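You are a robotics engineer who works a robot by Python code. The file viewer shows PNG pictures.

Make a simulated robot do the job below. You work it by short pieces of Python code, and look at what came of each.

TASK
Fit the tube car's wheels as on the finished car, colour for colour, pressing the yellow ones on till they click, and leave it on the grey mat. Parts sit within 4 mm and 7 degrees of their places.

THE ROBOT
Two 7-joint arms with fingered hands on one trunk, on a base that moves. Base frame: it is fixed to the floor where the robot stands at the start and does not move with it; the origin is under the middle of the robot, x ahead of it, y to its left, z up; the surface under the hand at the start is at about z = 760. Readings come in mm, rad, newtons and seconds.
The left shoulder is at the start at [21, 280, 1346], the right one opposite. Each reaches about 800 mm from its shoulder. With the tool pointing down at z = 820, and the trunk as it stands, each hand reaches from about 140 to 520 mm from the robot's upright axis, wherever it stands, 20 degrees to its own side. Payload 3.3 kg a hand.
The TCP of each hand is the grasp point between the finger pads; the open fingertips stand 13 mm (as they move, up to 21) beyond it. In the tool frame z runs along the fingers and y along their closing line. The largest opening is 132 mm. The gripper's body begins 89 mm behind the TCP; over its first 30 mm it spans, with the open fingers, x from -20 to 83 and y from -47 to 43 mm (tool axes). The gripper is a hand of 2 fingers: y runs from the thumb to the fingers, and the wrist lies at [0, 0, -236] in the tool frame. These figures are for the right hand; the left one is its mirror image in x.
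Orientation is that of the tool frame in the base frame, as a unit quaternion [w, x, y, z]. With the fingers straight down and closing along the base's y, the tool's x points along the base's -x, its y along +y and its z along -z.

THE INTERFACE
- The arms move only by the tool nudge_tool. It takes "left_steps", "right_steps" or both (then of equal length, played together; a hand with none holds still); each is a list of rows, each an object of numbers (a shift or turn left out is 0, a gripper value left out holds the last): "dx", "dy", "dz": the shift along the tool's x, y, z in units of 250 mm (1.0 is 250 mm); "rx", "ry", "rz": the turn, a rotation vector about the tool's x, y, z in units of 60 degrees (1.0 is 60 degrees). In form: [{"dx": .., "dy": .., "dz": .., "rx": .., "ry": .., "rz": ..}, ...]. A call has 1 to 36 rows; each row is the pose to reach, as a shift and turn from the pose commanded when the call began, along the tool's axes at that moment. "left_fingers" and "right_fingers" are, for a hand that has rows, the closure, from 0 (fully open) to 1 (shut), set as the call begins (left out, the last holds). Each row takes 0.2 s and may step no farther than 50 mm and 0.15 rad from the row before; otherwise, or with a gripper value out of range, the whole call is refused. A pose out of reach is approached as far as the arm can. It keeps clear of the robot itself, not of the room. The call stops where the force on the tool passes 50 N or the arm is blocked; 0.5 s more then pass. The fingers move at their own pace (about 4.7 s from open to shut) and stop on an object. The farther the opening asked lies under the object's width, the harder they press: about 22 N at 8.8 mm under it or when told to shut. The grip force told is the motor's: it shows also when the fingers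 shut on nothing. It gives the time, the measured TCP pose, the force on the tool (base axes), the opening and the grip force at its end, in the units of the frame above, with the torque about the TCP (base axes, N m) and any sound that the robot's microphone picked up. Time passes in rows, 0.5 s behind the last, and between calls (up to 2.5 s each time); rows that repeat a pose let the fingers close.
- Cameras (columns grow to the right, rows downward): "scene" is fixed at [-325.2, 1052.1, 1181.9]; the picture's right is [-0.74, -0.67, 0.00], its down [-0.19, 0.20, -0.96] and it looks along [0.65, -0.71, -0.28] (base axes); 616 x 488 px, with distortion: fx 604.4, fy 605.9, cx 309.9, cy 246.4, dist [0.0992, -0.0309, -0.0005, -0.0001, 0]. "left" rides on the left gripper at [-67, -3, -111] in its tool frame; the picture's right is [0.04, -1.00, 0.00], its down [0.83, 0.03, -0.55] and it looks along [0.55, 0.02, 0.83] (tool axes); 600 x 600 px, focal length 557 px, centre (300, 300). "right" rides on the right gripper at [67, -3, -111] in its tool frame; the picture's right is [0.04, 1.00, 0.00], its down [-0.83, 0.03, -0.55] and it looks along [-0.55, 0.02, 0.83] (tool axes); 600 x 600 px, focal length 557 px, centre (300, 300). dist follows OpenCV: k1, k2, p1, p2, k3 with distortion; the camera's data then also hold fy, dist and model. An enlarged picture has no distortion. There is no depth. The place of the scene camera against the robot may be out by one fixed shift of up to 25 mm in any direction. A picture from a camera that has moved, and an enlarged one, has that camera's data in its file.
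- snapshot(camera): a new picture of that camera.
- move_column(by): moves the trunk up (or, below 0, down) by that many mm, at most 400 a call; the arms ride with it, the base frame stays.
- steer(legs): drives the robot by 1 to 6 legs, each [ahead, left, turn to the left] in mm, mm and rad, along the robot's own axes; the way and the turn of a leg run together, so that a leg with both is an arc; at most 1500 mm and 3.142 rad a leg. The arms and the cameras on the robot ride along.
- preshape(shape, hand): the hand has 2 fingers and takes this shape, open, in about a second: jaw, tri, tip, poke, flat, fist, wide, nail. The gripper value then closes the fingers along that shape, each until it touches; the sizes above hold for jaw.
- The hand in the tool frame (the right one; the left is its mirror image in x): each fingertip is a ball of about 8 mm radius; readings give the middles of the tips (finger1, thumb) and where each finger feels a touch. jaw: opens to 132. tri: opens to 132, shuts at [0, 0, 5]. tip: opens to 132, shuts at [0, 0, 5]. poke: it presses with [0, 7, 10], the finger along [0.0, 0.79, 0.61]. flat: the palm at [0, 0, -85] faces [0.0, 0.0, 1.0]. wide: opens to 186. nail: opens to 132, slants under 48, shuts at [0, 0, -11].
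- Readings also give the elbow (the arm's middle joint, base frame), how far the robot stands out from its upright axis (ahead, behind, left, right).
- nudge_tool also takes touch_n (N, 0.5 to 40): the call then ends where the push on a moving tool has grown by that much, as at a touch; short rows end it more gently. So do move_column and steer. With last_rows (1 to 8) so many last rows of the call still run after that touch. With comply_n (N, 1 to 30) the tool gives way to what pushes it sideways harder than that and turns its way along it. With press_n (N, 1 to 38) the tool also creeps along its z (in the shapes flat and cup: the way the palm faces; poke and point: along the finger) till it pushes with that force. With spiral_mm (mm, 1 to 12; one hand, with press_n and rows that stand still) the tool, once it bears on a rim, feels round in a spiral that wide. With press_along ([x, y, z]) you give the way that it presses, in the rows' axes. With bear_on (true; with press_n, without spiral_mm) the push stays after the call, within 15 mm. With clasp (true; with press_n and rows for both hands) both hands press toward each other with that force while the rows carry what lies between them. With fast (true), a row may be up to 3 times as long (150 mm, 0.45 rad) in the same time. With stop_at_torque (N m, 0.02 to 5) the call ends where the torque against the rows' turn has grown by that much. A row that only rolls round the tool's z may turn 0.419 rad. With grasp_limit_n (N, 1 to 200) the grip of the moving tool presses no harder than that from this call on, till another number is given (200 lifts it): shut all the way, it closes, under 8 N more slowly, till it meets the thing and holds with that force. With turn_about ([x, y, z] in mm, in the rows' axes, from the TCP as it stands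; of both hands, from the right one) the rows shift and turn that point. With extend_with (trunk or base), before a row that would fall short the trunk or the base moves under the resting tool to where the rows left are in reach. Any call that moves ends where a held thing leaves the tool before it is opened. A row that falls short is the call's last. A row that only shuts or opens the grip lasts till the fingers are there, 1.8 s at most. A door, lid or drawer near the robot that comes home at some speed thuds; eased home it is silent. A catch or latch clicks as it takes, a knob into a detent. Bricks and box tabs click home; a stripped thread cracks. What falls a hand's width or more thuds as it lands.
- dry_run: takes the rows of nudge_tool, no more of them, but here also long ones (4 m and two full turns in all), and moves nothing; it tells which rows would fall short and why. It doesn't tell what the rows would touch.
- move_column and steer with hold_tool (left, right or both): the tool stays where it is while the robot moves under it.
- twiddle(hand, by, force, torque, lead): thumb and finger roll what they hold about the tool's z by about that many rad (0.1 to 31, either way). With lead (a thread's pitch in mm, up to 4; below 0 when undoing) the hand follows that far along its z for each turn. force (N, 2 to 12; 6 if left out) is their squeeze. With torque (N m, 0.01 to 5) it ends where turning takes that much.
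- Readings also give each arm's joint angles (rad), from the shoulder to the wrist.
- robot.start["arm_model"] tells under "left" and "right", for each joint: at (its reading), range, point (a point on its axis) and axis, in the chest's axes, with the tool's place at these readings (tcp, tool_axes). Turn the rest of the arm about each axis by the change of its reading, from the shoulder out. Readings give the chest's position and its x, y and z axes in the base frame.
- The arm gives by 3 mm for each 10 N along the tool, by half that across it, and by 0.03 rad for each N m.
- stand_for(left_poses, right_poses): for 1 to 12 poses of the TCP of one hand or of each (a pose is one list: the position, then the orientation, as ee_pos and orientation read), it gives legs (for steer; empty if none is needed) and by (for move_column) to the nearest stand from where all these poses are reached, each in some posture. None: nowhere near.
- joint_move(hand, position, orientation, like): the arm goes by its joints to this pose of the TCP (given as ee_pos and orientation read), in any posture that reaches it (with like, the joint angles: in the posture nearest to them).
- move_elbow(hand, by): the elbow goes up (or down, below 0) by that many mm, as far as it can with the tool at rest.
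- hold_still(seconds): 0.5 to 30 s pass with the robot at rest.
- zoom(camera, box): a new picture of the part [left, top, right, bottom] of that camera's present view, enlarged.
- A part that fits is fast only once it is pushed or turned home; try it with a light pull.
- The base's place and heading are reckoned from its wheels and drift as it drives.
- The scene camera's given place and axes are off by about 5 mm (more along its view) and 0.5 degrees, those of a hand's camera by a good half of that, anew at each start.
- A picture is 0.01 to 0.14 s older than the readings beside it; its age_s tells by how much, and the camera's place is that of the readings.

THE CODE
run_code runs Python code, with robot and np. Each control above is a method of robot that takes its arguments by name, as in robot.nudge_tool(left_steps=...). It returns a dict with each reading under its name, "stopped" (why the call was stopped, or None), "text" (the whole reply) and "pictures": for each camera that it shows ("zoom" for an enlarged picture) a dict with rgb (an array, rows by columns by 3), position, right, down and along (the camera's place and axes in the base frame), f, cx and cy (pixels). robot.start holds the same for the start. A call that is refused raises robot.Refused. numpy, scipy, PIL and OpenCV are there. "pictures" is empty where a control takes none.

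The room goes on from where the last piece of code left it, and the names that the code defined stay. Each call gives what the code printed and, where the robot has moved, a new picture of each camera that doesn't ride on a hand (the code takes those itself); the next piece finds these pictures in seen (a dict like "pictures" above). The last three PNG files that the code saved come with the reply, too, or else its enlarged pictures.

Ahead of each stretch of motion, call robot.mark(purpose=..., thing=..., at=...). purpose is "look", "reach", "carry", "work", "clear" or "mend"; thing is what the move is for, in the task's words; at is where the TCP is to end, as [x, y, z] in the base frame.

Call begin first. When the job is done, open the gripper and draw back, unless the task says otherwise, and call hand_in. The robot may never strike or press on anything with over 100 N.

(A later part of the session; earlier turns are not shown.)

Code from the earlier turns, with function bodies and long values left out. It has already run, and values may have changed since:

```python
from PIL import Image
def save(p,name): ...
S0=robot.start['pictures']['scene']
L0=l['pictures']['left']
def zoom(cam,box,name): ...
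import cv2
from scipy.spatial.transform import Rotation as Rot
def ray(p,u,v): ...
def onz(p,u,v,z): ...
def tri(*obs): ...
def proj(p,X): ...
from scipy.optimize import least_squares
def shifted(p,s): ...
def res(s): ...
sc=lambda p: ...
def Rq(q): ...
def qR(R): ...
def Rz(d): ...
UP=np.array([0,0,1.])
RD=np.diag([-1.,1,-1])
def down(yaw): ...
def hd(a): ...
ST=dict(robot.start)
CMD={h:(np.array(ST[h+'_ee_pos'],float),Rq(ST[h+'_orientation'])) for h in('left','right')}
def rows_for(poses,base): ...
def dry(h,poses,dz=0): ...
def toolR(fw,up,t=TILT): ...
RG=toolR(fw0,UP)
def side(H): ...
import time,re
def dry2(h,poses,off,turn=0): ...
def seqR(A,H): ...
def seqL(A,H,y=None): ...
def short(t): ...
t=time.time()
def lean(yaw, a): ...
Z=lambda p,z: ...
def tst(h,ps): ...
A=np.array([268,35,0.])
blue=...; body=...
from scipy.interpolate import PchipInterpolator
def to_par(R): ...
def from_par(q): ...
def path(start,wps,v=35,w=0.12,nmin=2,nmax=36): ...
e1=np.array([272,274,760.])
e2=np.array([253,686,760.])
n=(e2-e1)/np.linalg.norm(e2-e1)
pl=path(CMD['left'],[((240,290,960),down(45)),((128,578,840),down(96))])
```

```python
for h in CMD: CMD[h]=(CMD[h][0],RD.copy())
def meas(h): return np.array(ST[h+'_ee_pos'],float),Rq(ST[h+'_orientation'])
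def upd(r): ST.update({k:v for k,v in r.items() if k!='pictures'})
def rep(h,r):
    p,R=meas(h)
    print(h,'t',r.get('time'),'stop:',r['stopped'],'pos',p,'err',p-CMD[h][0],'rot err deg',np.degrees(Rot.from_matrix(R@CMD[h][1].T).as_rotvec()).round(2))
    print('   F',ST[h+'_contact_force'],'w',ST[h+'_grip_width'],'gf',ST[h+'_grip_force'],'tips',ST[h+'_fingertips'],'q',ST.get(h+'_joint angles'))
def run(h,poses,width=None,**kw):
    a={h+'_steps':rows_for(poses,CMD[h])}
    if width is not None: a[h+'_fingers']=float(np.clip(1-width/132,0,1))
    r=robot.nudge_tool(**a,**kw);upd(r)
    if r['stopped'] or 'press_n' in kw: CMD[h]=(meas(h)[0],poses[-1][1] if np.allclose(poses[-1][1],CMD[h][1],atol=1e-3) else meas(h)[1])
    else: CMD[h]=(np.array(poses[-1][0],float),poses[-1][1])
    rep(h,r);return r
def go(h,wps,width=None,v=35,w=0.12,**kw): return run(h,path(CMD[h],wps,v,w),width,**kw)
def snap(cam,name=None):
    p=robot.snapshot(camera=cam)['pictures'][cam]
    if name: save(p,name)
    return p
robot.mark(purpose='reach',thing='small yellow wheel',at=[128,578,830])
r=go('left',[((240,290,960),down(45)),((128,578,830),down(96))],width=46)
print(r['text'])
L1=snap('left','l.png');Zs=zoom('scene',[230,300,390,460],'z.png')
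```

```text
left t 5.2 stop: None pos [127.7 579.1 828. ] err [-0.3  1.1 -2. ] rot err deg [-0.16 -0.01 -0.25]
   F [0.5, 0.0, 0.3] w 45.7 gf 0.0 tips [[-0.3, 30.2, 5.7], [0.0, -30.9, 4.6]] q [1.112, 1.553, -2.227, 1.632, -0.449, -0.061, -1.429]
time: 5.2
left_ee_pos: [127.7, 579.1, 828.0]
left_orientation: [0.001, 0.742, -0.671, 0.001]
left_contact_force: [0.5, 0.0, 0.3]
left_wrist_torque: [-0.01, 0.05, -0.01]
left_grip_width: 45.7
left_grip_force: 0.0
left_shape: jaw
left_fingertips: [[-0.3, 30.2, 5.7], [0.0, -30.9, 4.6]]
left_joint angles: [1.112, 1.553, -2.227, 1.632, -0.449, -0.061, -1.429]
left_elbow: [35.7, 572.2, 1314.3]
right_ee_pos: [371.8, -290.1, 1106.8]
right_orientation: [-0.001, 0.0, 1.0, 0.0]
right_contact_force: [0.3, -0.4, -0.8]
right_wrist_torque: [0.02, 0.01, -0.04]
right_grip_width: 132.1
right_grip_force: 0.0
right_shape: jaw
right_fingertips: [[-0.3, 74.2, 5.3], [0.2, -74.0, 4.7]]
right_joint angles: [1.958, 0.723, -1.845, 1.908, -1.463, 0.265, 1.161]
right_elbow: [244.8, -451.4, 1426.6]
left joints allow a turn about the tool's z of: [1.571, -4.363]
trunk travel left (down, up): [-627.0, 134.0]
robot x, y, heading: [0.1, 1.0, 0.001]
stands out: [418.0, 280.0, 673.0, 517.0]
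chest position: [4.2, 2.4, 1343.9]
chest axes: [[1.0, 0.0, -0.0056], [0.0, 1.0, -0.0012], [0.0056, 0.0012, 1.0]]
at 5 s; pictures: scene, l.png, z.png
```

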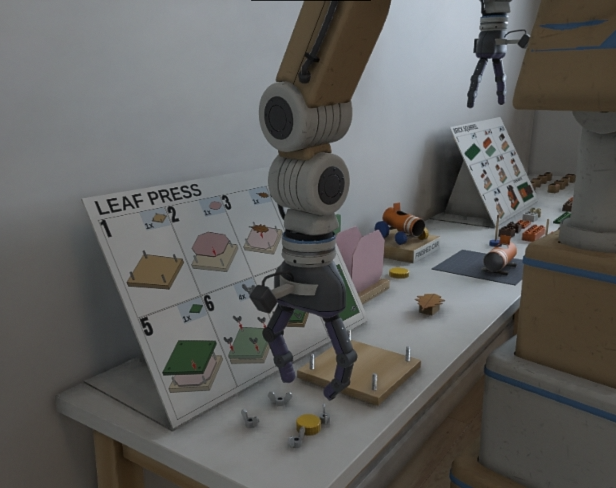

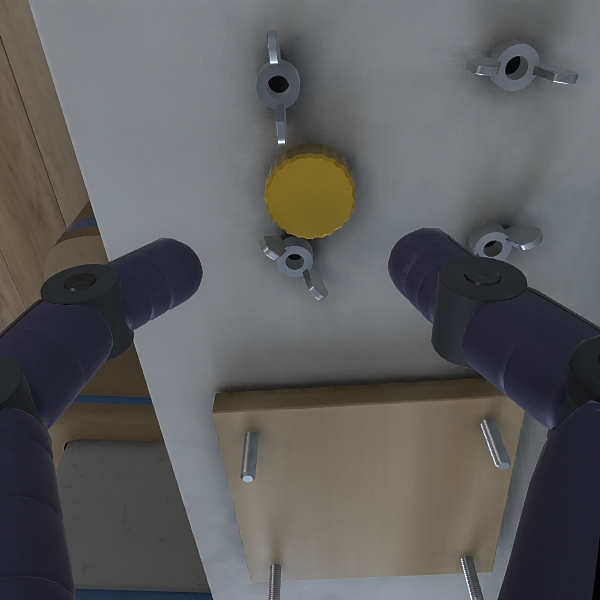

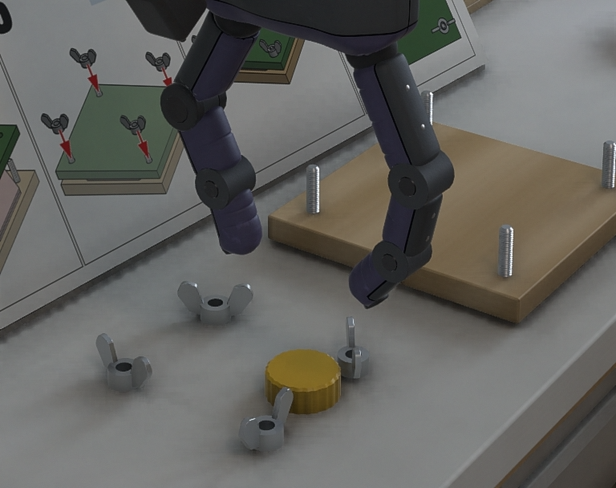

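```python
Zl=zoom('left',[235,120,385,270],'zl.png');Zs2=zoom('scene',[265,380,365,460],'zs.png')
def mask(p,col):
    hsv=cv2.cvtColor(cv2.GaussianBlur(p['rgb'],(3,3),0),cv2.COLOR_RGB2HSV).astype(int);h,s,v=hsv[...,0],hsv[...,1],hsv[...,2]
    if col=='y': m=(h>16)&(h<34)&(s>135)&(v>25)
    if col=='b': m=(h>103)&(h<117)&(s>135)&(v>20)
    return m.astype(np.uint8)
def blob(p,col,near):
    m=cv2.morphologyEx(mask(p,col),cv2.MORPH_CLOSE,np.ones((5,5),np.uint8))
    cs=[c for c in cv2.findContours(m,cv2.RETR_EXTERNAL,cv2.CHAIN_APPROX_NONE)[0] if cv2.contourArea(c)>150]
    u=proj(p,near);return max(cs,key=lambda c:cv2.pointPolygonTest(c,(float(u[0]),float(u[1])),True))[:,0,:].astype(float)+0.5
TH=np.linspace(0,2*np.pi,120,endpoint=False)
def circ(c,r,ax=UP):
    ax=np.array(ax,float);a=np.cross(ax,[1,0.1,0.2]);a/=np.linalg.norm(a);b=np.cross(ax,a)
    return np.array(c,float)+r*(np.outer(np.cos(TH),a)+np.outer(np.sin(TH),b))
D=np.c_[np.cos(TH),np.sin(TH)]
def fitcyl(p,col,c0,r0,z0,z1):
    pts=blob(p,col,Z(c0,z1));sup=(pts@D.T).max(0)
    def rs(x):
        q=proj(p,np.r_[circ((x[0],x[1],z0),x[2]),circ((x[0],x[1],z1),x[2])]);return (q@D.T).max(0)-sup
    f=least_squares(rs,[c0[0],c0[1],r0],loss='soft_l1');return f.x,np.abs(f.fun).mean()
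def draw(p,curves,name,pts=()):
    im=p['rgb'].copy()
    for c in curves: cv2.polylines(im,[np.round((proj(p,c)-0.5)*16).astype(np.int32)],True,(255,0,0),1,cv2.LINE_AA,4)
    for X in pts: cv2.drawMarker(im,tuple(int(v) for v in proj(p,X)),(0,255,0),cv2.MARKER_CROSS,9,1)
    if name: Image.fromarray(im).save(name)
    return im
x,e=fitcyl(Zl,'y',(128,578),15,760,770.5);print(x,e)
print(fitcyl(sc(Zs2),'y',(128,578),15,760,770.5))
draw(Zl,[circ(Z(x,760),x[2]),circ(Z(x,770.5),x[2])],'zl.png')
p,R=meas('left')
tips=[p+R@np.array(t) for t in ST['left_fingertips']]
draw(sc(Zs2),[circ(Z(x,760),x[2]),circ(Z(x,770.5),x[2])]+[circ(t,8,Zs2['along']) for t in tips],'zs.png',tips)
draw(L1,[circ(t,8,(t-L1['position'])/np.linalg.norm(t-L1['position'])) for t in tips],'l.png',tips)
for nm,a,b in (('f_dist',(208,188),(482,278)),('t_dist',(388,263),(80,282))):
    X,e=tri((sc(Zs),*a),(L1,*b));print(nm,R.T@(X-p),e)
for uv in ((208,188),(388,263),(178,108),(407,186)):
    o,d=ray(sc(Zs),*uv);o=R.T@(o-p);d=R.T@d;print(o+d*(-11-o[0])/d[0])
print(R.T@(L1['position']-p))
```

```text
[132.06  572.298  13.72 ] 6.709881220905218
(array([129.744, 577.097,  14.249]), np.float64(0.5967504382407455))
f_dist [ -7.372 -38.769 -13.628] [1.4, 1.4]
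t_dist [-7.589 45.289 -9.676] [1.34, 1.34]
[-11.    -37.499 -15.1  ]
[-11.     46.423 -10.526]
[-11.    -51.842 -44.726]
[-11.     54.133 -43.352]
[ -66.81    -3.129 -110.79 ]
at 5 s; pictures: zl.png, zs.png, l.png
```

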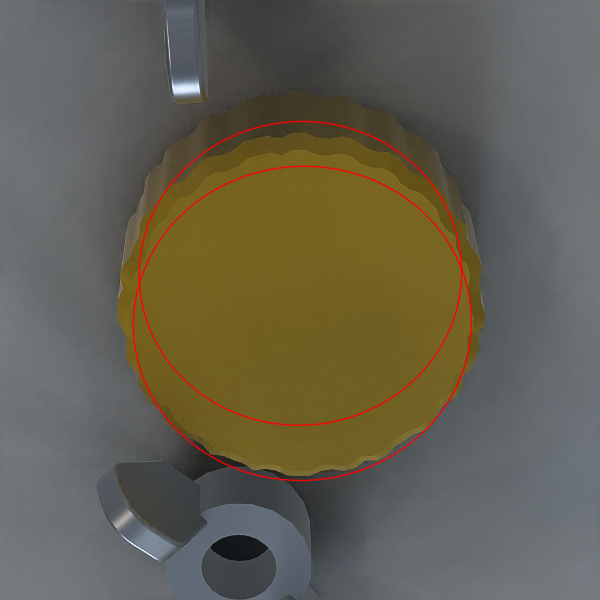

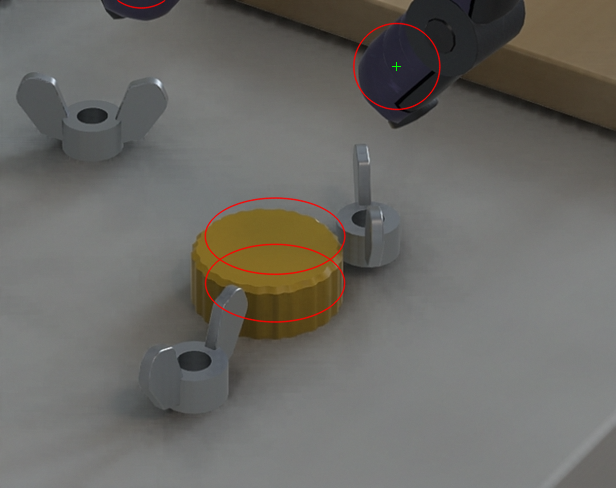

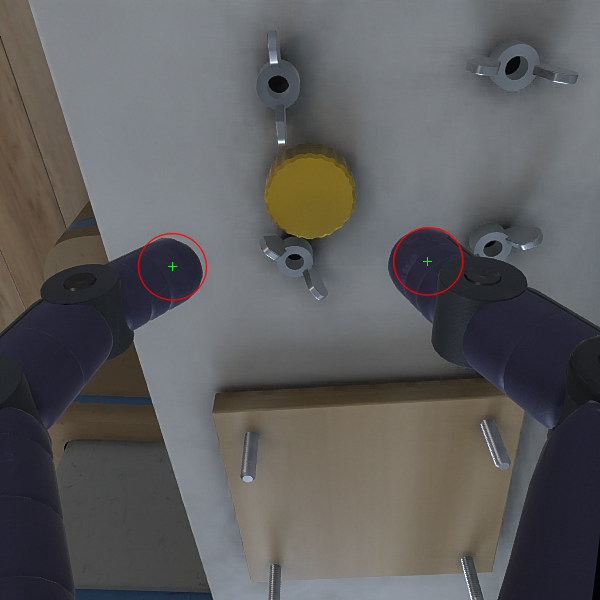

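```python
def mask(p,col):
    lab=cv2.cvtColor(cv2.GaussianBlur(p['rgb'],(3,3),0),cv2.COLOR_RGB2LAB).astype(int)-128
    return ((lab[...,2]>3) if col=='y' else (lab[...,2]<-17)).astype(np.uint8)
print(tri((Zl,302,313),(sc(Zs2),267,248)))
for z0,z1 in ((760,770),(760,771),(759,770),(760,772)):
    print(z0,z1,fitcyl(Zl,'y',(130,576),15,z0,z1),fitcyl(sc(Zs2),'y',(130,576),15,z0,z1))
x,e=fitcyl(Zl,'y',(130,576),15,760,771)
draw(Zl,[circ(Z(x,760),x[2]),circ(Z(x,771),x[2])],'zl.png')
draw(sc(Zs2),[circ(Z(x,760),x[2]),circ(Z(x,771),x[2])],'zs.png')
```

```text
(array([132.371, 573.452, 768.392]), [0.63, 0.63])
760 770 (array([131.83 , 573.695,  15.023]), np.float64(4.518099298639769)) (array([128.229, 580.326,  19.496]), np.float64(8.406693624593725))
760 771 (array([131.791, 574.037,  14.88 ]), np.float64(4.388347583939523)) (array([127.535, 580.86 ,  18.863]), np.float64(8.589576941358626))
759 770 (array([131.837, 573.61 ,  14.971]), np.float64(4.393763114853636)) (array([128.607, 579.702,  18.924]), np.float64(8.583082009592394))
760 772 (array([131.744, 574.415,  14.758]), np.float64(4.374676792193688)) (array([126.792, 581.411,  18.287]), np.float64(8.931981963589465))
at 5 s; pictures: zl.png, zs.png
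```

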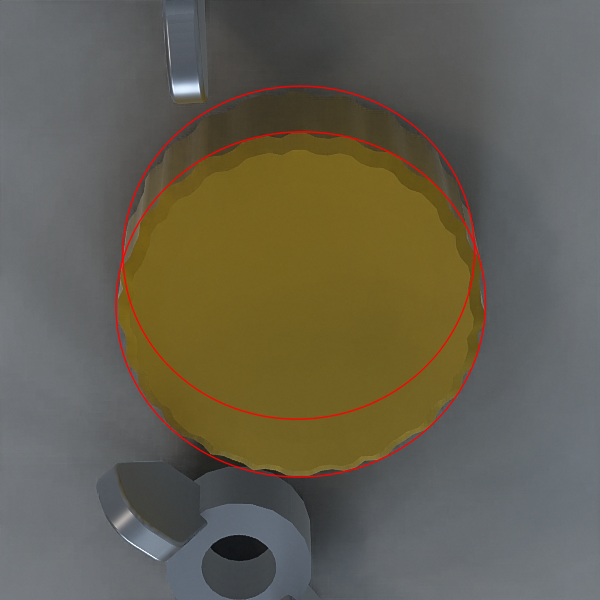

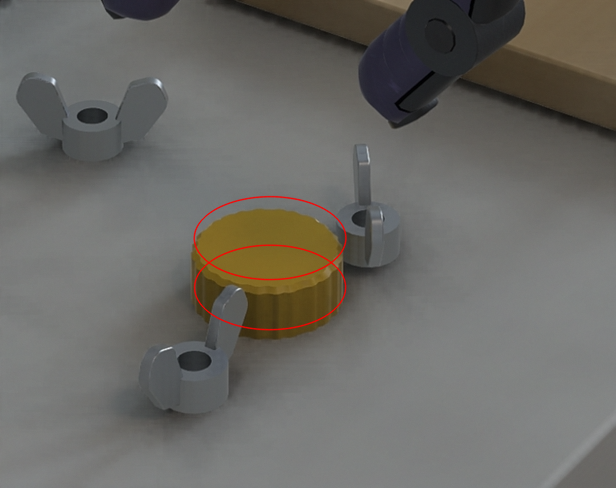

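```python
def err(h): return meas(h)[0]-CMD[h][0]
robot.mark(purpose='reach',thing='small yellow wheel',at=[132,574,773])
r=go('left',[(np.array((132,573.8,800))-err('left'),down(96)),(np.array((132,573.8,778))-err('left'),down(96))],v=18)
Zl2=zoom('left',[170,130,430,390],'zl.png');Zs3=zoom('scene',[265,380,365,460],'zs.png')
def tipsW(h):
    p,R=meas(h);return [p+R@np.array(t) for t in ST[h+'_fingertips']]
def ball(p,t,r=8): d=t-p['position'];return circ(t,r,d/np.linalg.norm(d))
for z0 in (758,759,760,761): print(z0,fitcyl(Zl,'y',(130,576),15,z0,z0+9.5),fitcyl(Zl2,'y',(130,576),15,z0,z0+9.5))
print(tipsW('left'))
draw(Zl2,[ball(Zl2,t) for t in tipsW('left')],'zl.png')
```

```text
left t 7.1 stop: None pos [132.2 574.5 779.4] err [-0.1  1.8 -0.6] rot err deg [-0.15 -0.17 -0.41]
   F [-0.3, 0.4, -0.1] w 45.7 gf 0.0 tips [[-0.3, 30.2, 5.7], [0.0, -30.9, 4.6]] q [0.855, 1.368, -2.152, 1.466, -0.276, -0.031, -1.347]
758 (array([131.919, 572.713,  15.306]), np.float64(4.705244003930975)) (array([131.538, 574.746,  15.333]), np.float64(2.613999793810451))
759 (array([131.876, 573.134,  15.211]), np.float64(4.684555134165342)) (array([131.514, 575.276,  15.198]), np.float64(2.5861161224795226))
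760 (array([131.833, 573.555,  15.116]), np.float64(4.664675428339683)) (array([131.489, 575.807,  15.063]), np.float64(2.5588876328309293))
761 (array([131.79 , 573.976,  15.021]), np.float64(4.645469452461442)) (array([131.464, 576.338,  14.928]), np.float64(2.5338342118329193))
[array([102.131, 571.841, 773.618]), array([162.966, 577.498, 774.883])]
at 7 s; pictures: scene, zs.png, zl.png
```

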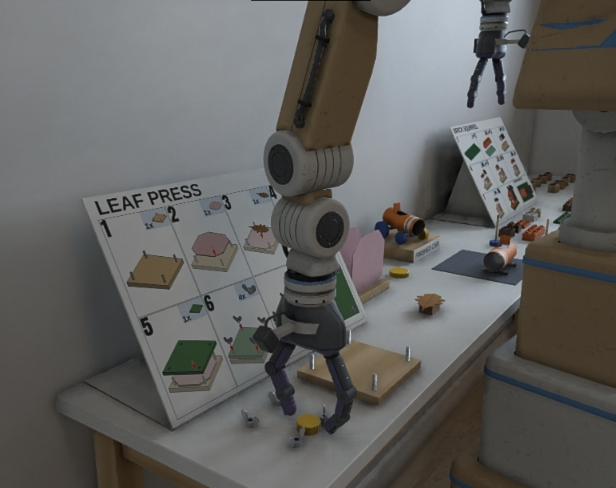

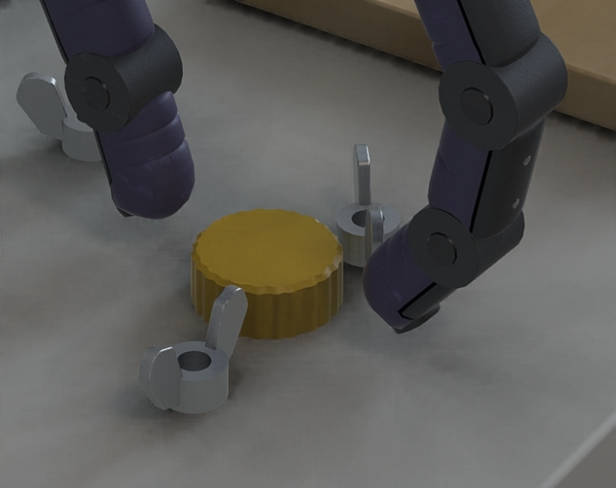

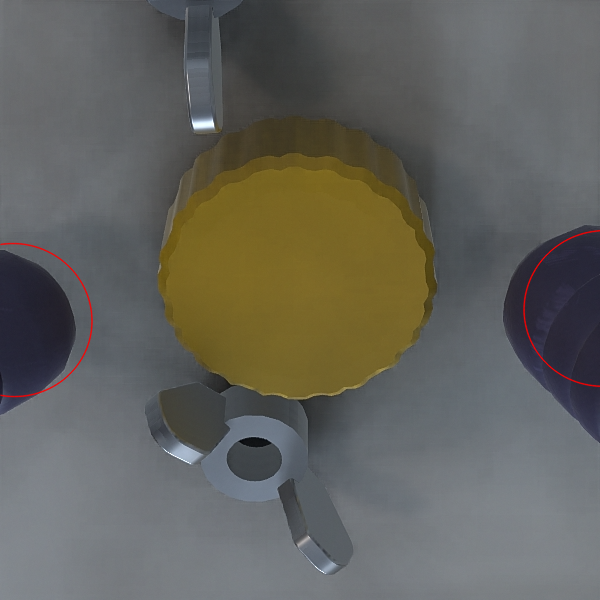

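```python
def line(h,d,n):
    p,R=CMD[h];return [(p+np.array(d,float)*(i+1)/n,R) for i in range(n)]
p,R=CMD['left']
poses=[(p+[0.7,0.7,-2],R)]+[(p+[0.7,0.7,-2-0.8*(i+1)],R) for i in range(10)]
r=run('left',poses,touch_n=1.5);print(r['text'])
Zl2=zoom('left',[150,110,450,410],'zl.png');Zs3=zoom('scene',[265,380,365,460],'zs.png')
```

```text
left t 9.0 stop: stopped in row 7 (left hand): the force on the tool changed by as much as was asked; the commanded pose now lies on the row's line, as far along as the tool got pos [131.9 574.  774.5] err [0. 0. 0.] rot err deg [-0.32 -0.02  0.16]
   F [0.8, -1.1, 1.0] w 45.7 gf 0.1 tips [[-0.3, 30.2, 5.7], [0.0, -30.9, 4.6]] q [0.836, 1.347, -2.152, 1.442, -0.26, -0.021, -1.332]
time: 9.0
left_ee_pos: [131.9, 574.0, 774.5]
left_orientation: [0.002, 0.744, -0.668, 0.002]
left_contact_force: [0.8, -1.1, 1.0]
left_wrist_torque: [0.0, 0.01, 0.01]
left_grip_width: 45.7
left_grip_force: 0.1
left_shape: jaw
left_fingertips: [[-0.3, 30.2, 5.7], [0.0, -30.9, 4.6]]
left_touch: [[-2.6, 29.9, 14.5], -]
left_joint angles: [0.836, 1.347, -2.152, 1.442, -0.26, -0.021, -1.332]
left_elbow: [77.4, 558.7, 1275.3]
right_ee_pos: [371.7, -290.0, 1106.8]
right_orientation: [-0.001, 0.0, 1.0, 0.0]
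right_contact_force: [0.4, -0.2, 0.6]
right_wrist_torque: [-0.01, -0.02, -0.02]
right_grip_width: 132.1
right_grip_force: 0.0
right_shape: jaw
right_fingertips: [[-0.3, 74.2, 5.3], [0.2, -74.0, 4.7]]
right_joint angles: [1.957, 0.721, -1.845, 1.908, -1.461, 0.264, 1.162]
right_elbow: [243.1, -453.0, 1423.4]
left joints allow a turn about the tool's z of: [1.745, -4.363]
trunk travel left (down, up): [-626.0, 134.0]
robot x, y, heading: [0.1, 1.0, 0.001]
stands out: [418.0, 280.0, 667.0, 517.0]
chest position: [4.6, 1.7, 1344.8]
chest axes: [[1.0, 0.0, -0.0057], [0.0, 1.0, -0.0011], [0.0057, 0.0011, 1.0]]
stopped in row 7 (left hand): the force on the tool changed by as much as was asked; the commanded pose now lies on the row's line, as far along as the tool got
at 9 s; pictures: scene, zl.png, zs.png
```

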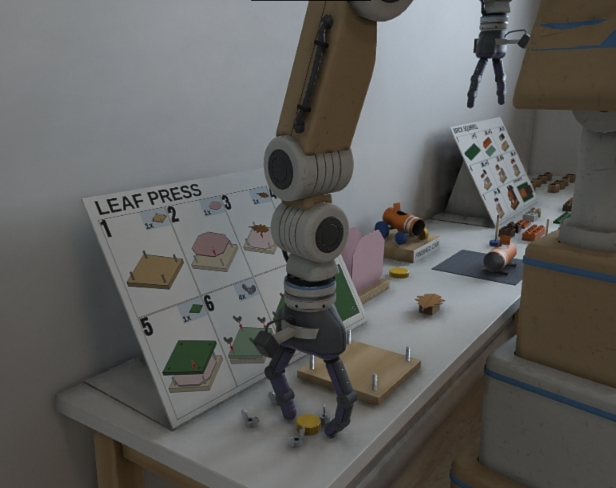

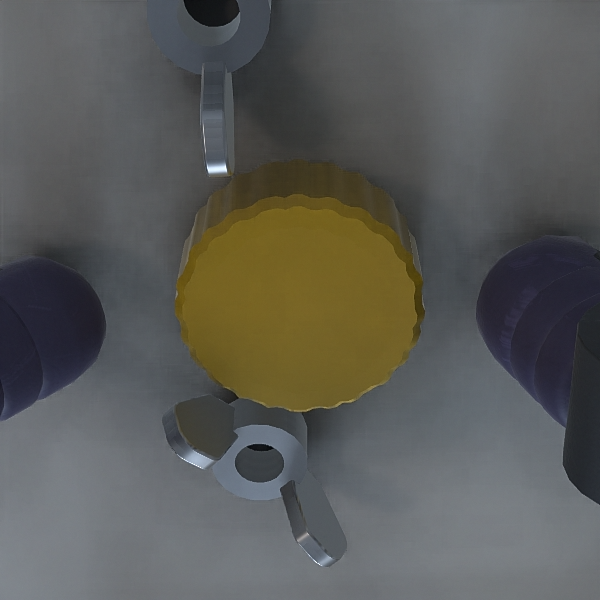

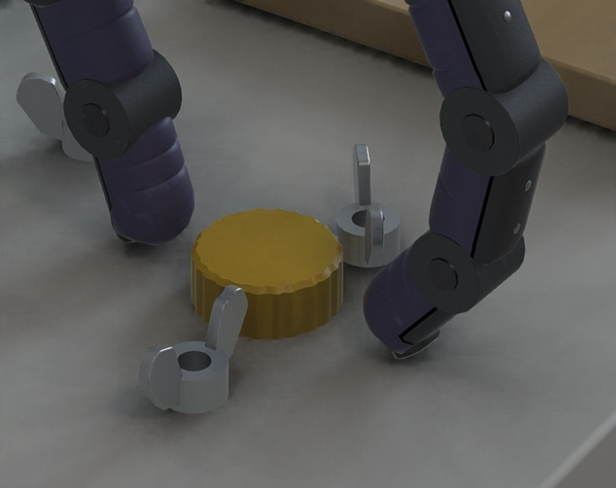

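```python
p,R=CMD['left']
r=run('left',[(p+[0.9,1.7,0],R)]*5,width=0)
print([l for l in r['text'].split('\n') if 'touch' in l or 'sound' in l])
Zl2=zoom('left',[150,110,450,410],'zl.png');Zs3=zoom('scene',[265,380,365,460],'zs.png')
```

```text
left t 10.5 stop: None pos [132.8 575.2 774.7] err [ 0.  -0.5  0.2] rot err deg [-0.32 -0.02  0.16]
   F [0.4, -0.2, 1.0] w 25.8 gf 21.7 tips [[0.2, 20.6, 5.0], [0.3, -18.3, 3.8]] q [0.838, 1.347, -2.15, 1.433, -0.262, -0.014, -1.333]
['left_touch: [[0.9, 16.0, 4.6], [0.9, -13.0, 3.5]]']
at 11 s; pictures: scene, zl.png, zs.png
```

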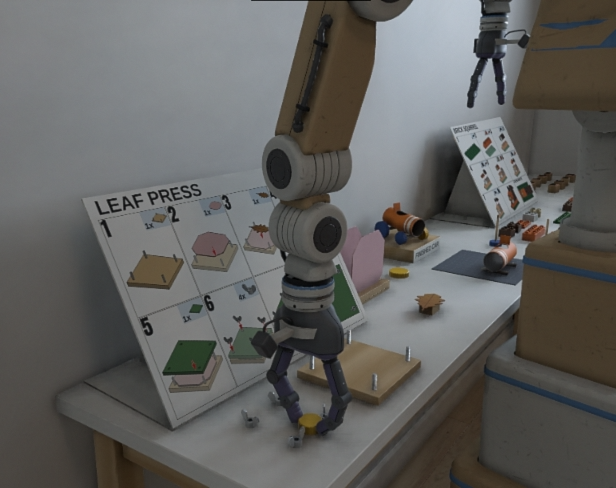

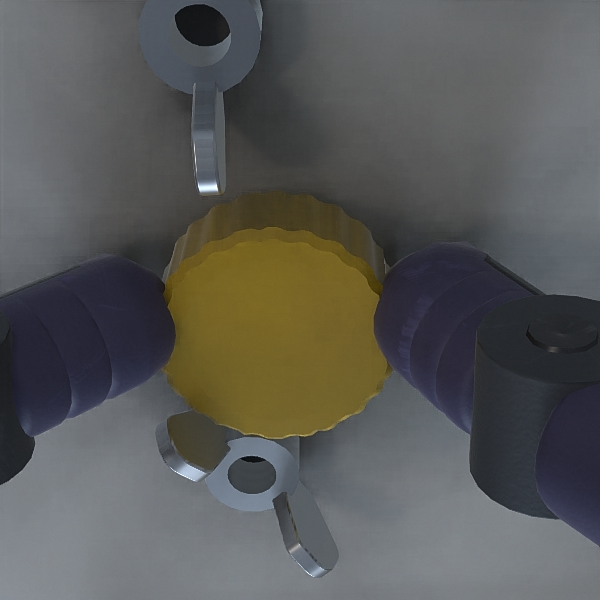

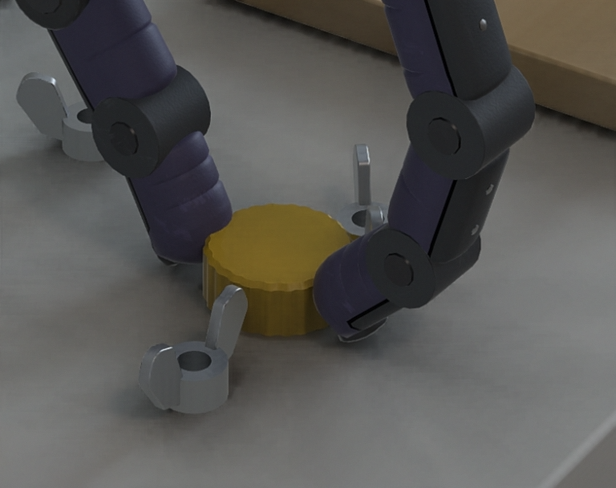

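```python
p,R=CMD['left']
poses=[(p+[0,0,d],R) for d in (3,9,18,30)]+path((p+[0,0,30],R),[((140,560,850),R),((265,195,915),down(90))],v=32)[1:]
print(tst('left',poses))
robot.mark(purpose='carry',thing='small yellow wheel',at=[265,195,915])
r=run('left',poses)
print([l for l in r['text'].split('\n') if 'touch' in l or 'sound' in l])
L2=snap('left','l.png');Zl3=zoom('left',[150,110,450,410],'zl.png');Zs3=zoom('scene',[350,140,450,220],'zs.png')
```

```text
every row is in reach
left t 12.8 stop: stopped in row 10 (left hand): the held thing left the tool; the commanded pose is now the measured one pos [180.2 453.4 894.9] err [0. 0. 0.] rot err deg [0. 0. 0.]
   F [-0.5, -0.2, 0.5] w 5.5 gf 0.0 tips [[0.1, 8.9, 3.6], [-0.3, -9.4, 3.5]] q [1.112, 1.508, -1.848, 2.131, -0.922, -0.396, -0.991]
[]
at 13 s; pictures: scene, l.png, zl.png, zs.png
```

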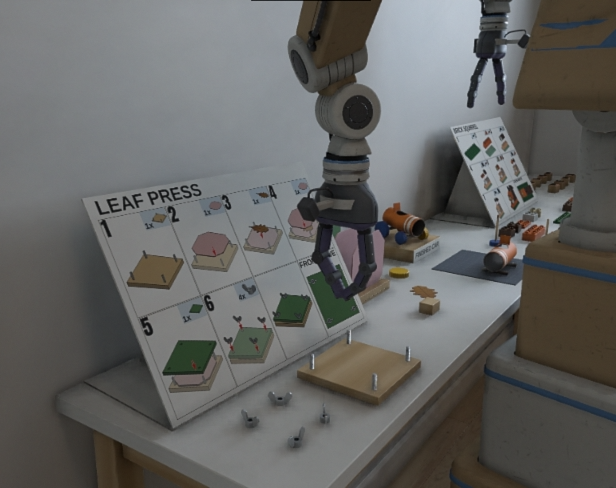

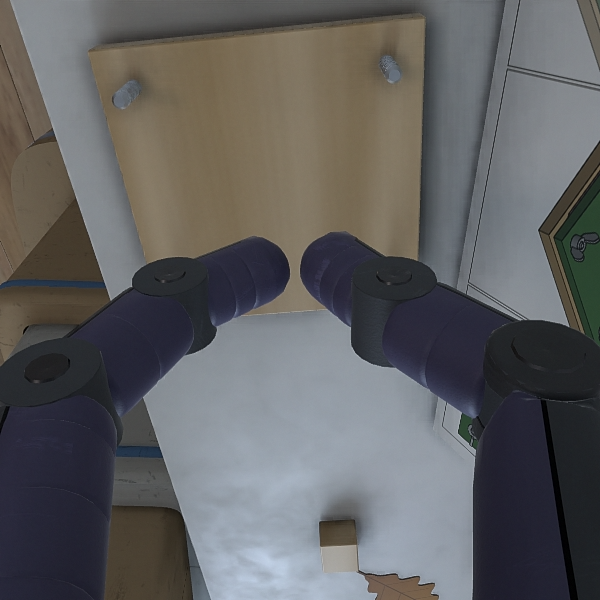

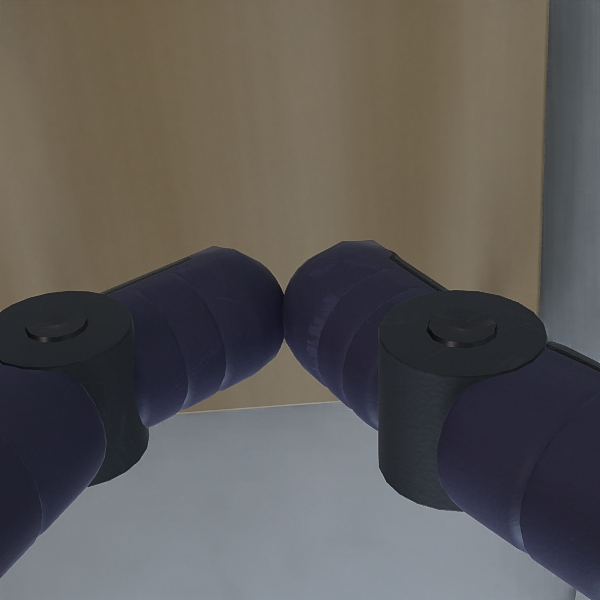

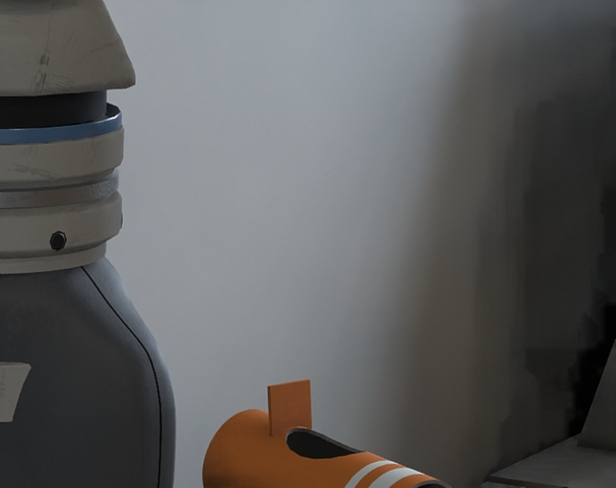

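```python
print(r['text'])
S1=snap('scene','s.png');L3=snap('left','l.png');R3=snap('right','r.png')
```

```text
time: 12.8
left_ee_pos: [180.2, 453.4, 894.9]
left_orientation: [-0.001, 0.737, -0.676, 0.002]
left_contact_force: [-0.5, -0.2, 0.5]
left_wrist_torque: [0.0, -0.02, -0.02]
left_grip_width: 5.5
left_grip_force: 0.0
left_shape: jaw
left_fingertips: [[0.1, 8.9, 3.6], [-0.3, -9.4, 3.5]]
left_joint angles: [1.112, 1.508, -1.848, 2.131, -0.922, -0.396, -0.991]
left_elbow: [56.2, 568.9, 1317.4]
right_ee_pos: [372.0, -290.4, 1106.6]
right_orientation: [-0.001, 0.0, 1.0, 0.0]
right_contact_force: [-0.5, -0.3, 0.0]
right_wrist_torque: [0.02, 0.01, -0.03]
right_grip_width: 132.1
right_grip_force: 0.0
right_shape: jaw
right_fingertips: [[-0.3, 74.2, 5.3], [0.2, -74.0, 4.7]]
right_joint angles: [1.957, 0.721, -1.845, 1.909, -1.461, 0.264, 1.164]
right_elbow: [243.1, -453.0, 1423.4]
left joints allow a turn about the tool's z of: [1.92, -3.84]
trunk travel left (down, up): [-626.0, 134.0]
robot x, y, heading: [0.1, 1.0, 0.001]
stands out: [418.0, 280.0, 634.0, 518.0]
chest position: [4.0, -0.3, 1345.4]
chest axes: [[1.0, 0.0002, -0.0061], [-0.0002, 1.0, -0.0006], [0.0061, 0.0006, 1.0]]
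stopped in row 10 (left hand): the held thing left the tool; the commanded pose is now the measured one
at 16 s; pictures: s.png, l.png, r.png
```

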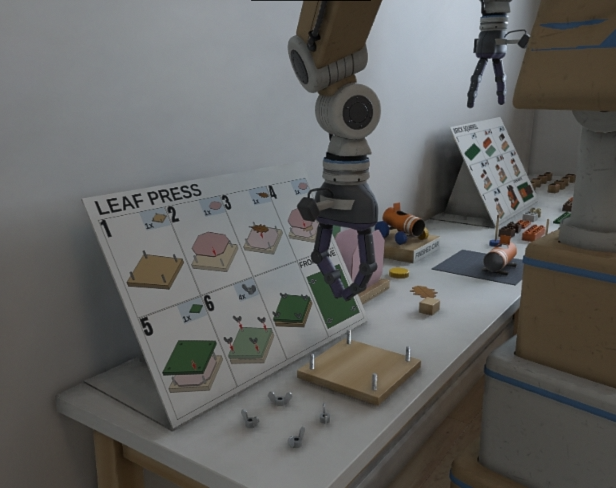

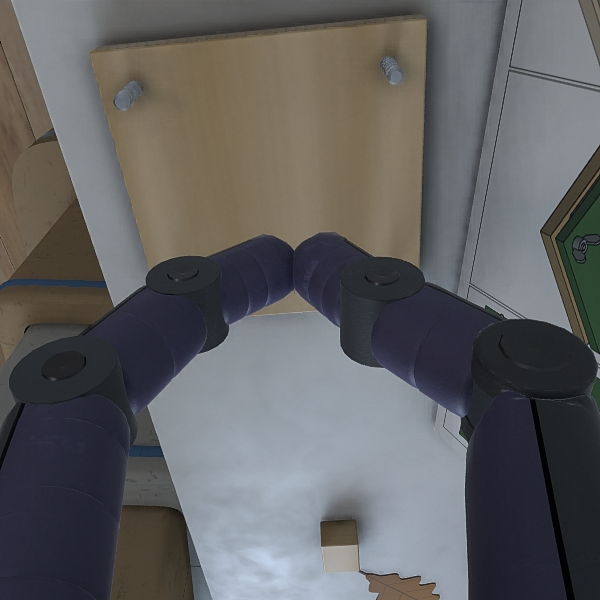

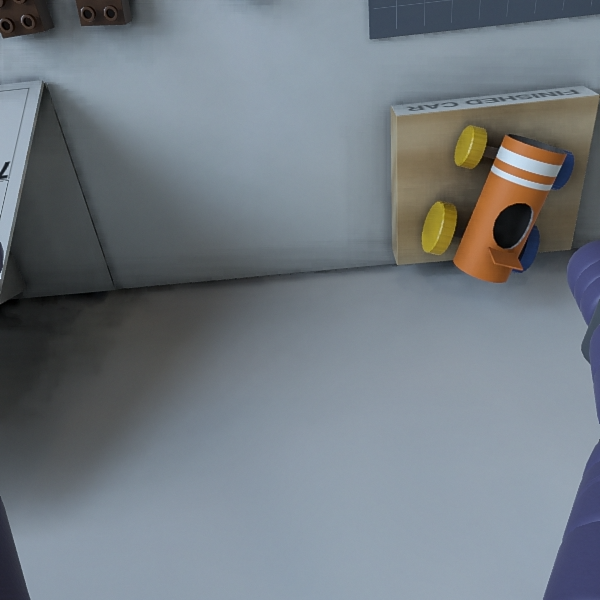

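```python
Za1=zoom('scene',[350,190,550,350],'za.png');Za2=zoom('scene',[380,255,480,335],'zb.png');Za3=zoom('left',[290,440,450,600],'zc.png')
```

```text
at 17 s; pictures: za.png, zb.png, zc.png
```

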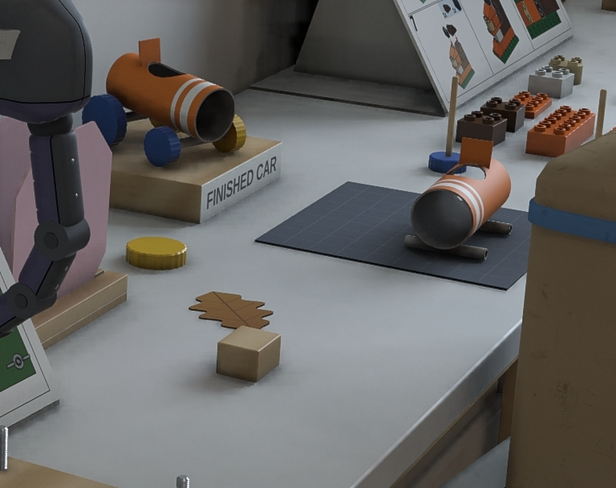

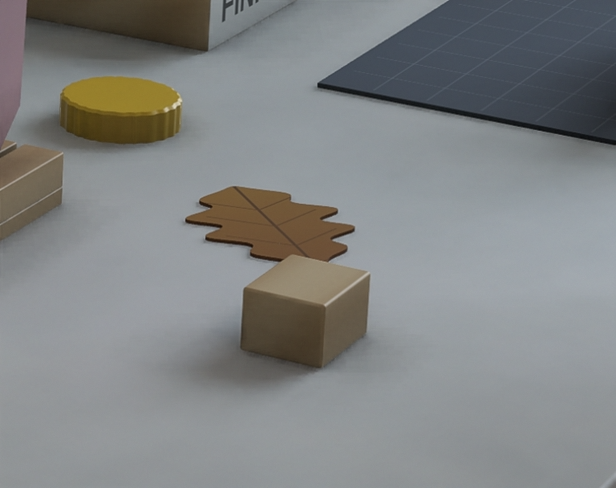

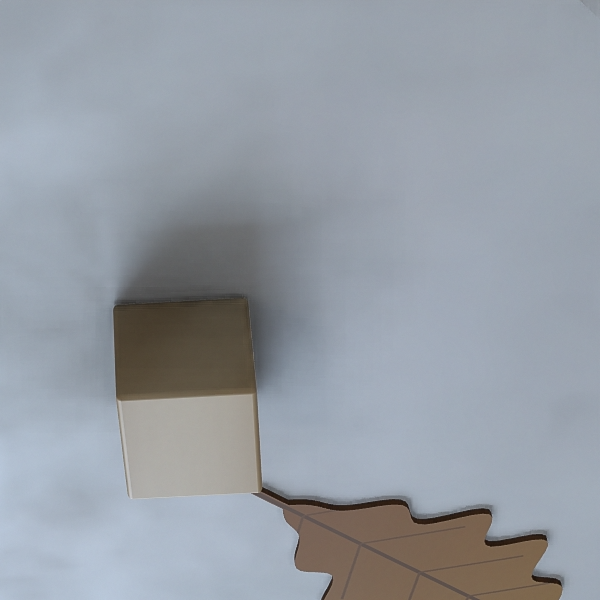

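```python
a=cv2.GaussianBlur(S0['rgb'],(3,3),0).astype(float);b=cv2.GaussianBlur(S1['rgb'],(3,3),0).astype(float)
b*=np.median(a)/np.median(b)
Image.fromarray(np.clip(np.abs(a-b)*6,0,255).astype(np.uint8)).resize((1232,976)).save('diff.png')
def ymask(rgb):
    hsv=cv2.cvtColor(cv2.GaussianBlur(rgb,(3,3),0),cv2.COLOR_RGB2HSV).astype(int)
    return ((hsv[...,0]>=20)&(hsv[...,0]<34)&(hsv[...,1]>165)&(hsv[...,2]>22)).astype(np.uint8)
def scan(cam,W,Hh,tw,th):
    out=[]
    for y0 in range(0,Hh-10,th):
        for x0 in range(0,W-10,tw):
            p=robot.zoom(camera=cam,box=[x0,y0,min(W,x0+tw),min(Hh,y0+th)])['pictures']['zoom']
            n,lab,st,ce=cv2.connectedComponentsWithStats(ymask(p['rgb']))
            for i in range(1,n):
                if st[i,4]>12: out.append((round(x0+ce[i,0]*tw/W),round(y0+ce[i,1]*th/Hh),int(st[i,4])))
    return out
print(scan('scene',616,488,154,122))
print(scan('right',600,600,200,200));print(scan('left',600,600,200,200))
Za1=zoom('scene',[490,150,600,250],'za.png');Za2=zoom('scene',[340,320,540,488],'zb.png')
print('leaf',onz(sc(S1),424,291,762))
```

```text
[(399, 230, 27), (427, 235, 198), (399, 273, 2337)]
[(471, 147, 8565), (439, 227, 11827)]
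[]
leaf [282.02  76.53 762.  ]
at 21 s; pictures: diff.png, za.png, zb.png
```

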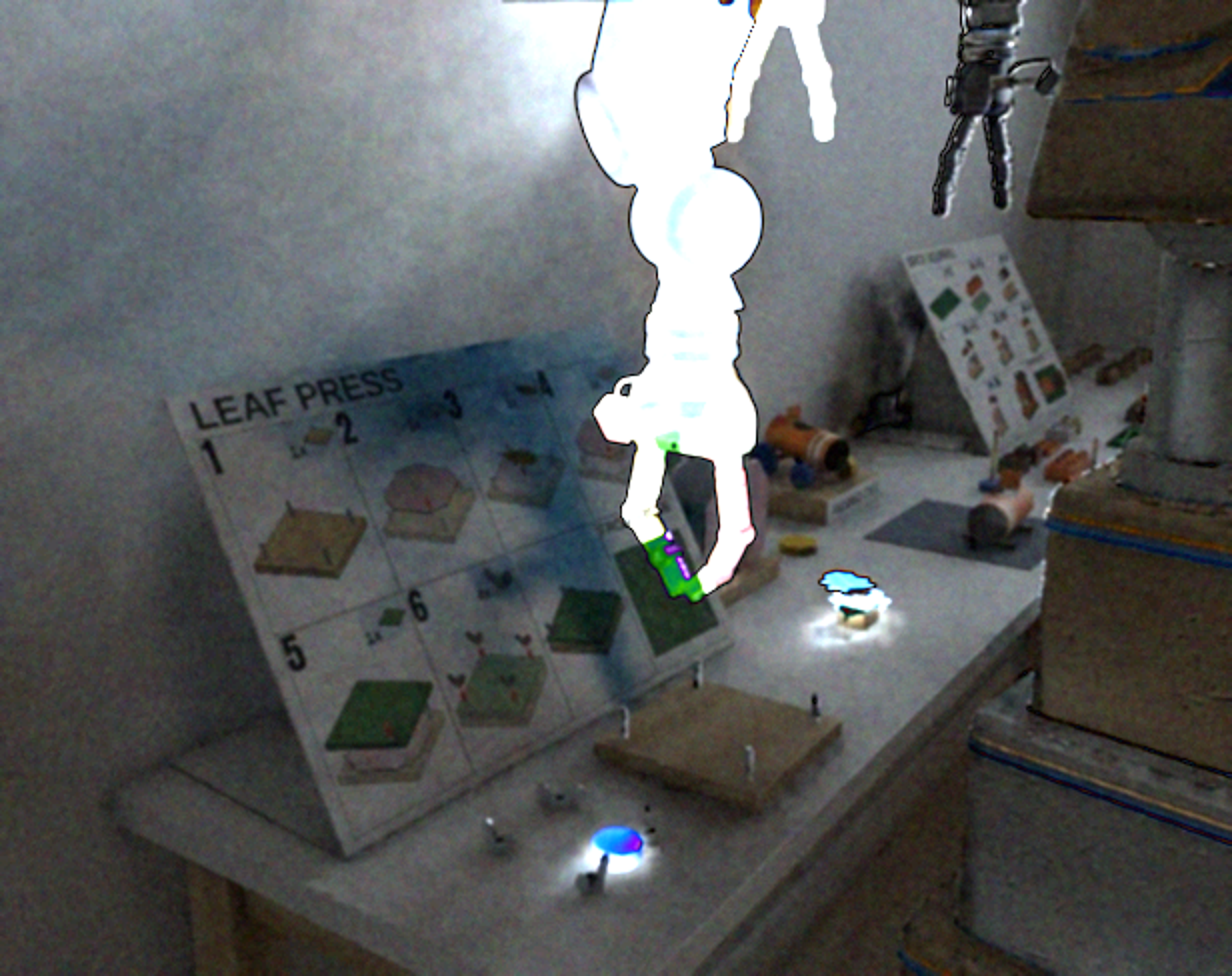

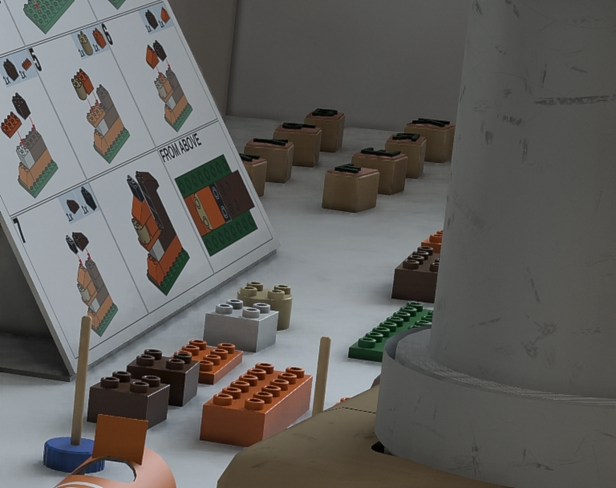

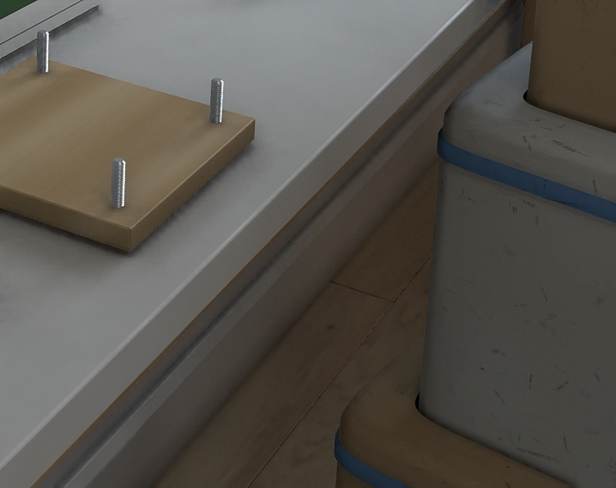

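```python
wp=[((60,-520,950),lean(0,-12))]
print(tst('right',path(CMD['right'],wp)))
robot.mark(purpose='look',thing='dropped small yellow wheel',at=[60,-520,950])
r=go('right',wp)
R4=snap('right','r.png');print(scan('right',600,600,200,200))
```

```text
right hand would fall short: row 9, 10, 11, 12, 13, 14 (row 9: joint 3, 5 at its end (1 is at the shoulder); short by 8.0 mm and 0.0 rad; another posture of the arm reach
right t 25.7 stop: None pos [ 169.3 -440.4 1005.3] err [109.3  79.6  55.3] rot err deg [-0.23 -3.85  0.02]
   F [-0.4, -0.4, -0.7] w 132.1 gf 0.0 tips [[-0.3, 74.2, 5.3], [0.2, -74.0, 4.7]] q [2.264, 1.504, -2.503, 2.367, -1.464, -0.04, 0.836]
[]
at 26 s; pictures: scene, r.png
```

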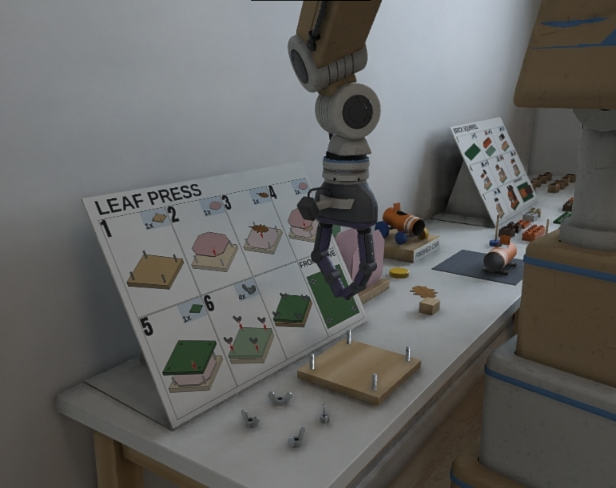

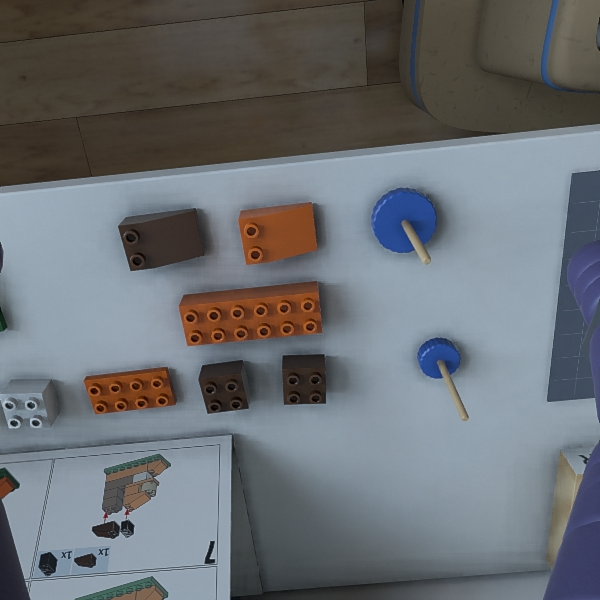

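```python
print('\n'.join(r['text'].split('\n')[-8:]))
CMD['right']=meas('right')
print(robot.dry_run(right_steps=[{}])['text'], tipsW('right'))
_run=run
def run(h,poses,width=None,check=True,**kw):
    if check:
        t=tst(h,poses)
        if 'fall short' in t: raise RuntimeError(t)
    r=_run(h,poses,width,**kw)
    for l in r['text'].split('\n'):
        if not re.match(r'(time|left_(?!touch)|right_(?!touch)|trunk|robot x|stands|chest|left joints|right joints|stopped)',l): print('  ',l)
    return r
print('blue large',onz(R4,406,224,771),'blue small',onz(R4,440,363,771))
for uv in [(400,60),(440,120),(520,132),(0,0),(400,0),(0,185)]: print(uv,onz(R4,*uv,0),onz(R4,*uv,200))
for wp in ([((110,330,920),lean(90,-10))],[((130,300,930),down(80))],[((200,300,950),down(60))],[((60,400,900),down(100))]):
    print(wp[0][0],tst('left',path(CMD['left'],wp)))
```

```text
right_elbow: [63.3, -569.7, 1353.9]
right hand out of reach, approached as far as the arm can: row 9 (row 9: joint 3, 5 at its end (1 is at the shoulder); short by 8.0 mm and 0.0 rad)
right joints allow a turn about the tool's z of: [2.094, -3.84]
trunk travel left (down, up): [-626.0, 134.0]
robot x, y, heading: [0.1, 1.0, 0.001]
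stands out: [280.0, 280.0, 633.0, 635.0]
chest position: [2.9, 1.4, 1346.2]
chest axes: [[1.0, -0.0001, -0.005], [0.0001, 1.0, -0.0003], [0.005, 0.0003, 1.0]]
every row is in reach
right fingertips at the last pose, as now bent (base frame): [[166.0, -366.0, 1000.0], [166.0, -514.0, 1001.0]] [array([ 168.825, -366.222,  999.715]), array([ 168.457, -514.418, 1000.971])]
blue large [ 227.255 -367.747  771.   ] blue small [ 332.914 -329.346  771.   ]
(400, 60) [ 152.053 -252.748    0.   ] [ 145.973 -286.657  200.   ]
(440, 120) [ 255.24  -162.605    0.   ] [ 230.787 -212.564  200.   ]
(520, 132) [271.21   -2.812   0.   ] [243.914 -81.222 200.   ]
(0, 0) [  83.957 -974.259    0.   ] [  90.001 -879.706  200.   ]
(400, 0) [  54.368 -264.387    0.   ] [  65.679 -296.224  200.   ]
(0, 185) [  418.004 -1036.986     0.   ] [ 364.571 -931.265  200.   ]
(110, 330, 920) every row is in reach
(130, 300, 930) left hand would fall short: row 5, 6, 7 (row 5: joint 4 at its end (1 is at the shoulder); short by 13.0 mm and 0.017 rad; the last pose is in reach with the trunk moved 
(200, 300, 950) every row is in reach
(60, 400, 900) every row is in reach
at 26 s; pictures: scene
```

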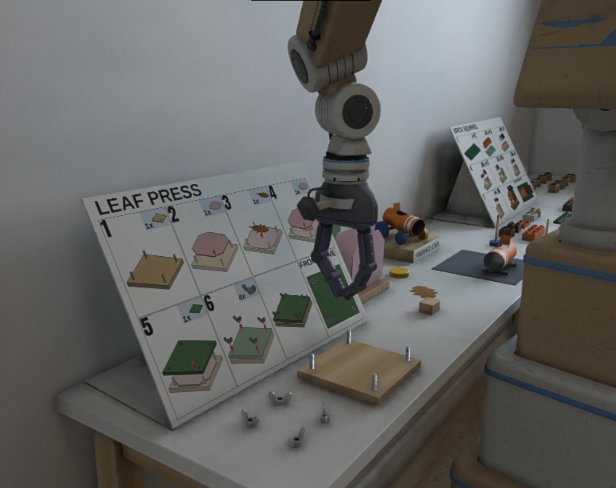

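```python
def cmdpos(h):
    t=robot.dry_run(**{h+'_steps':[{}]})['text'];tp=np.array(eval(t.split('(base frame): ')[1].split('\n')[0]))
    return tp.mean(0)-CMD[h][1]@np.mean(ST[h+'_fingertips'],0)
CMD['right']=(cmdpos('right'),CMD['right'][1])
robot.mark(purpose='look',thing='dropped small yellow wheel',at=[110,330,920])
r=go('left',[((110,330,920),lean(90,-10))],width=90,v=20)
L4=snap('left','l.png');print(scan('left',600,600,200,200));L4=snap('left','l.png')
```

```text
left t 28.6 stop: None pos [110.  329.2 916.3] err [ 0.  -0.8 -3.7] rot err deg [0.1  0.17 0.07]
   F [-0.5, 0.2, -0.7] w 90.5 gf 0.1 tips [[-0.2, 52.8, 5.2], [1.0, -54.1, 3.6]] q [1.147, 1.45, -2.08, 2.506, -0.784, -0.62, -0.85]
[]
at 29 s; pictures: scene, l.png
```

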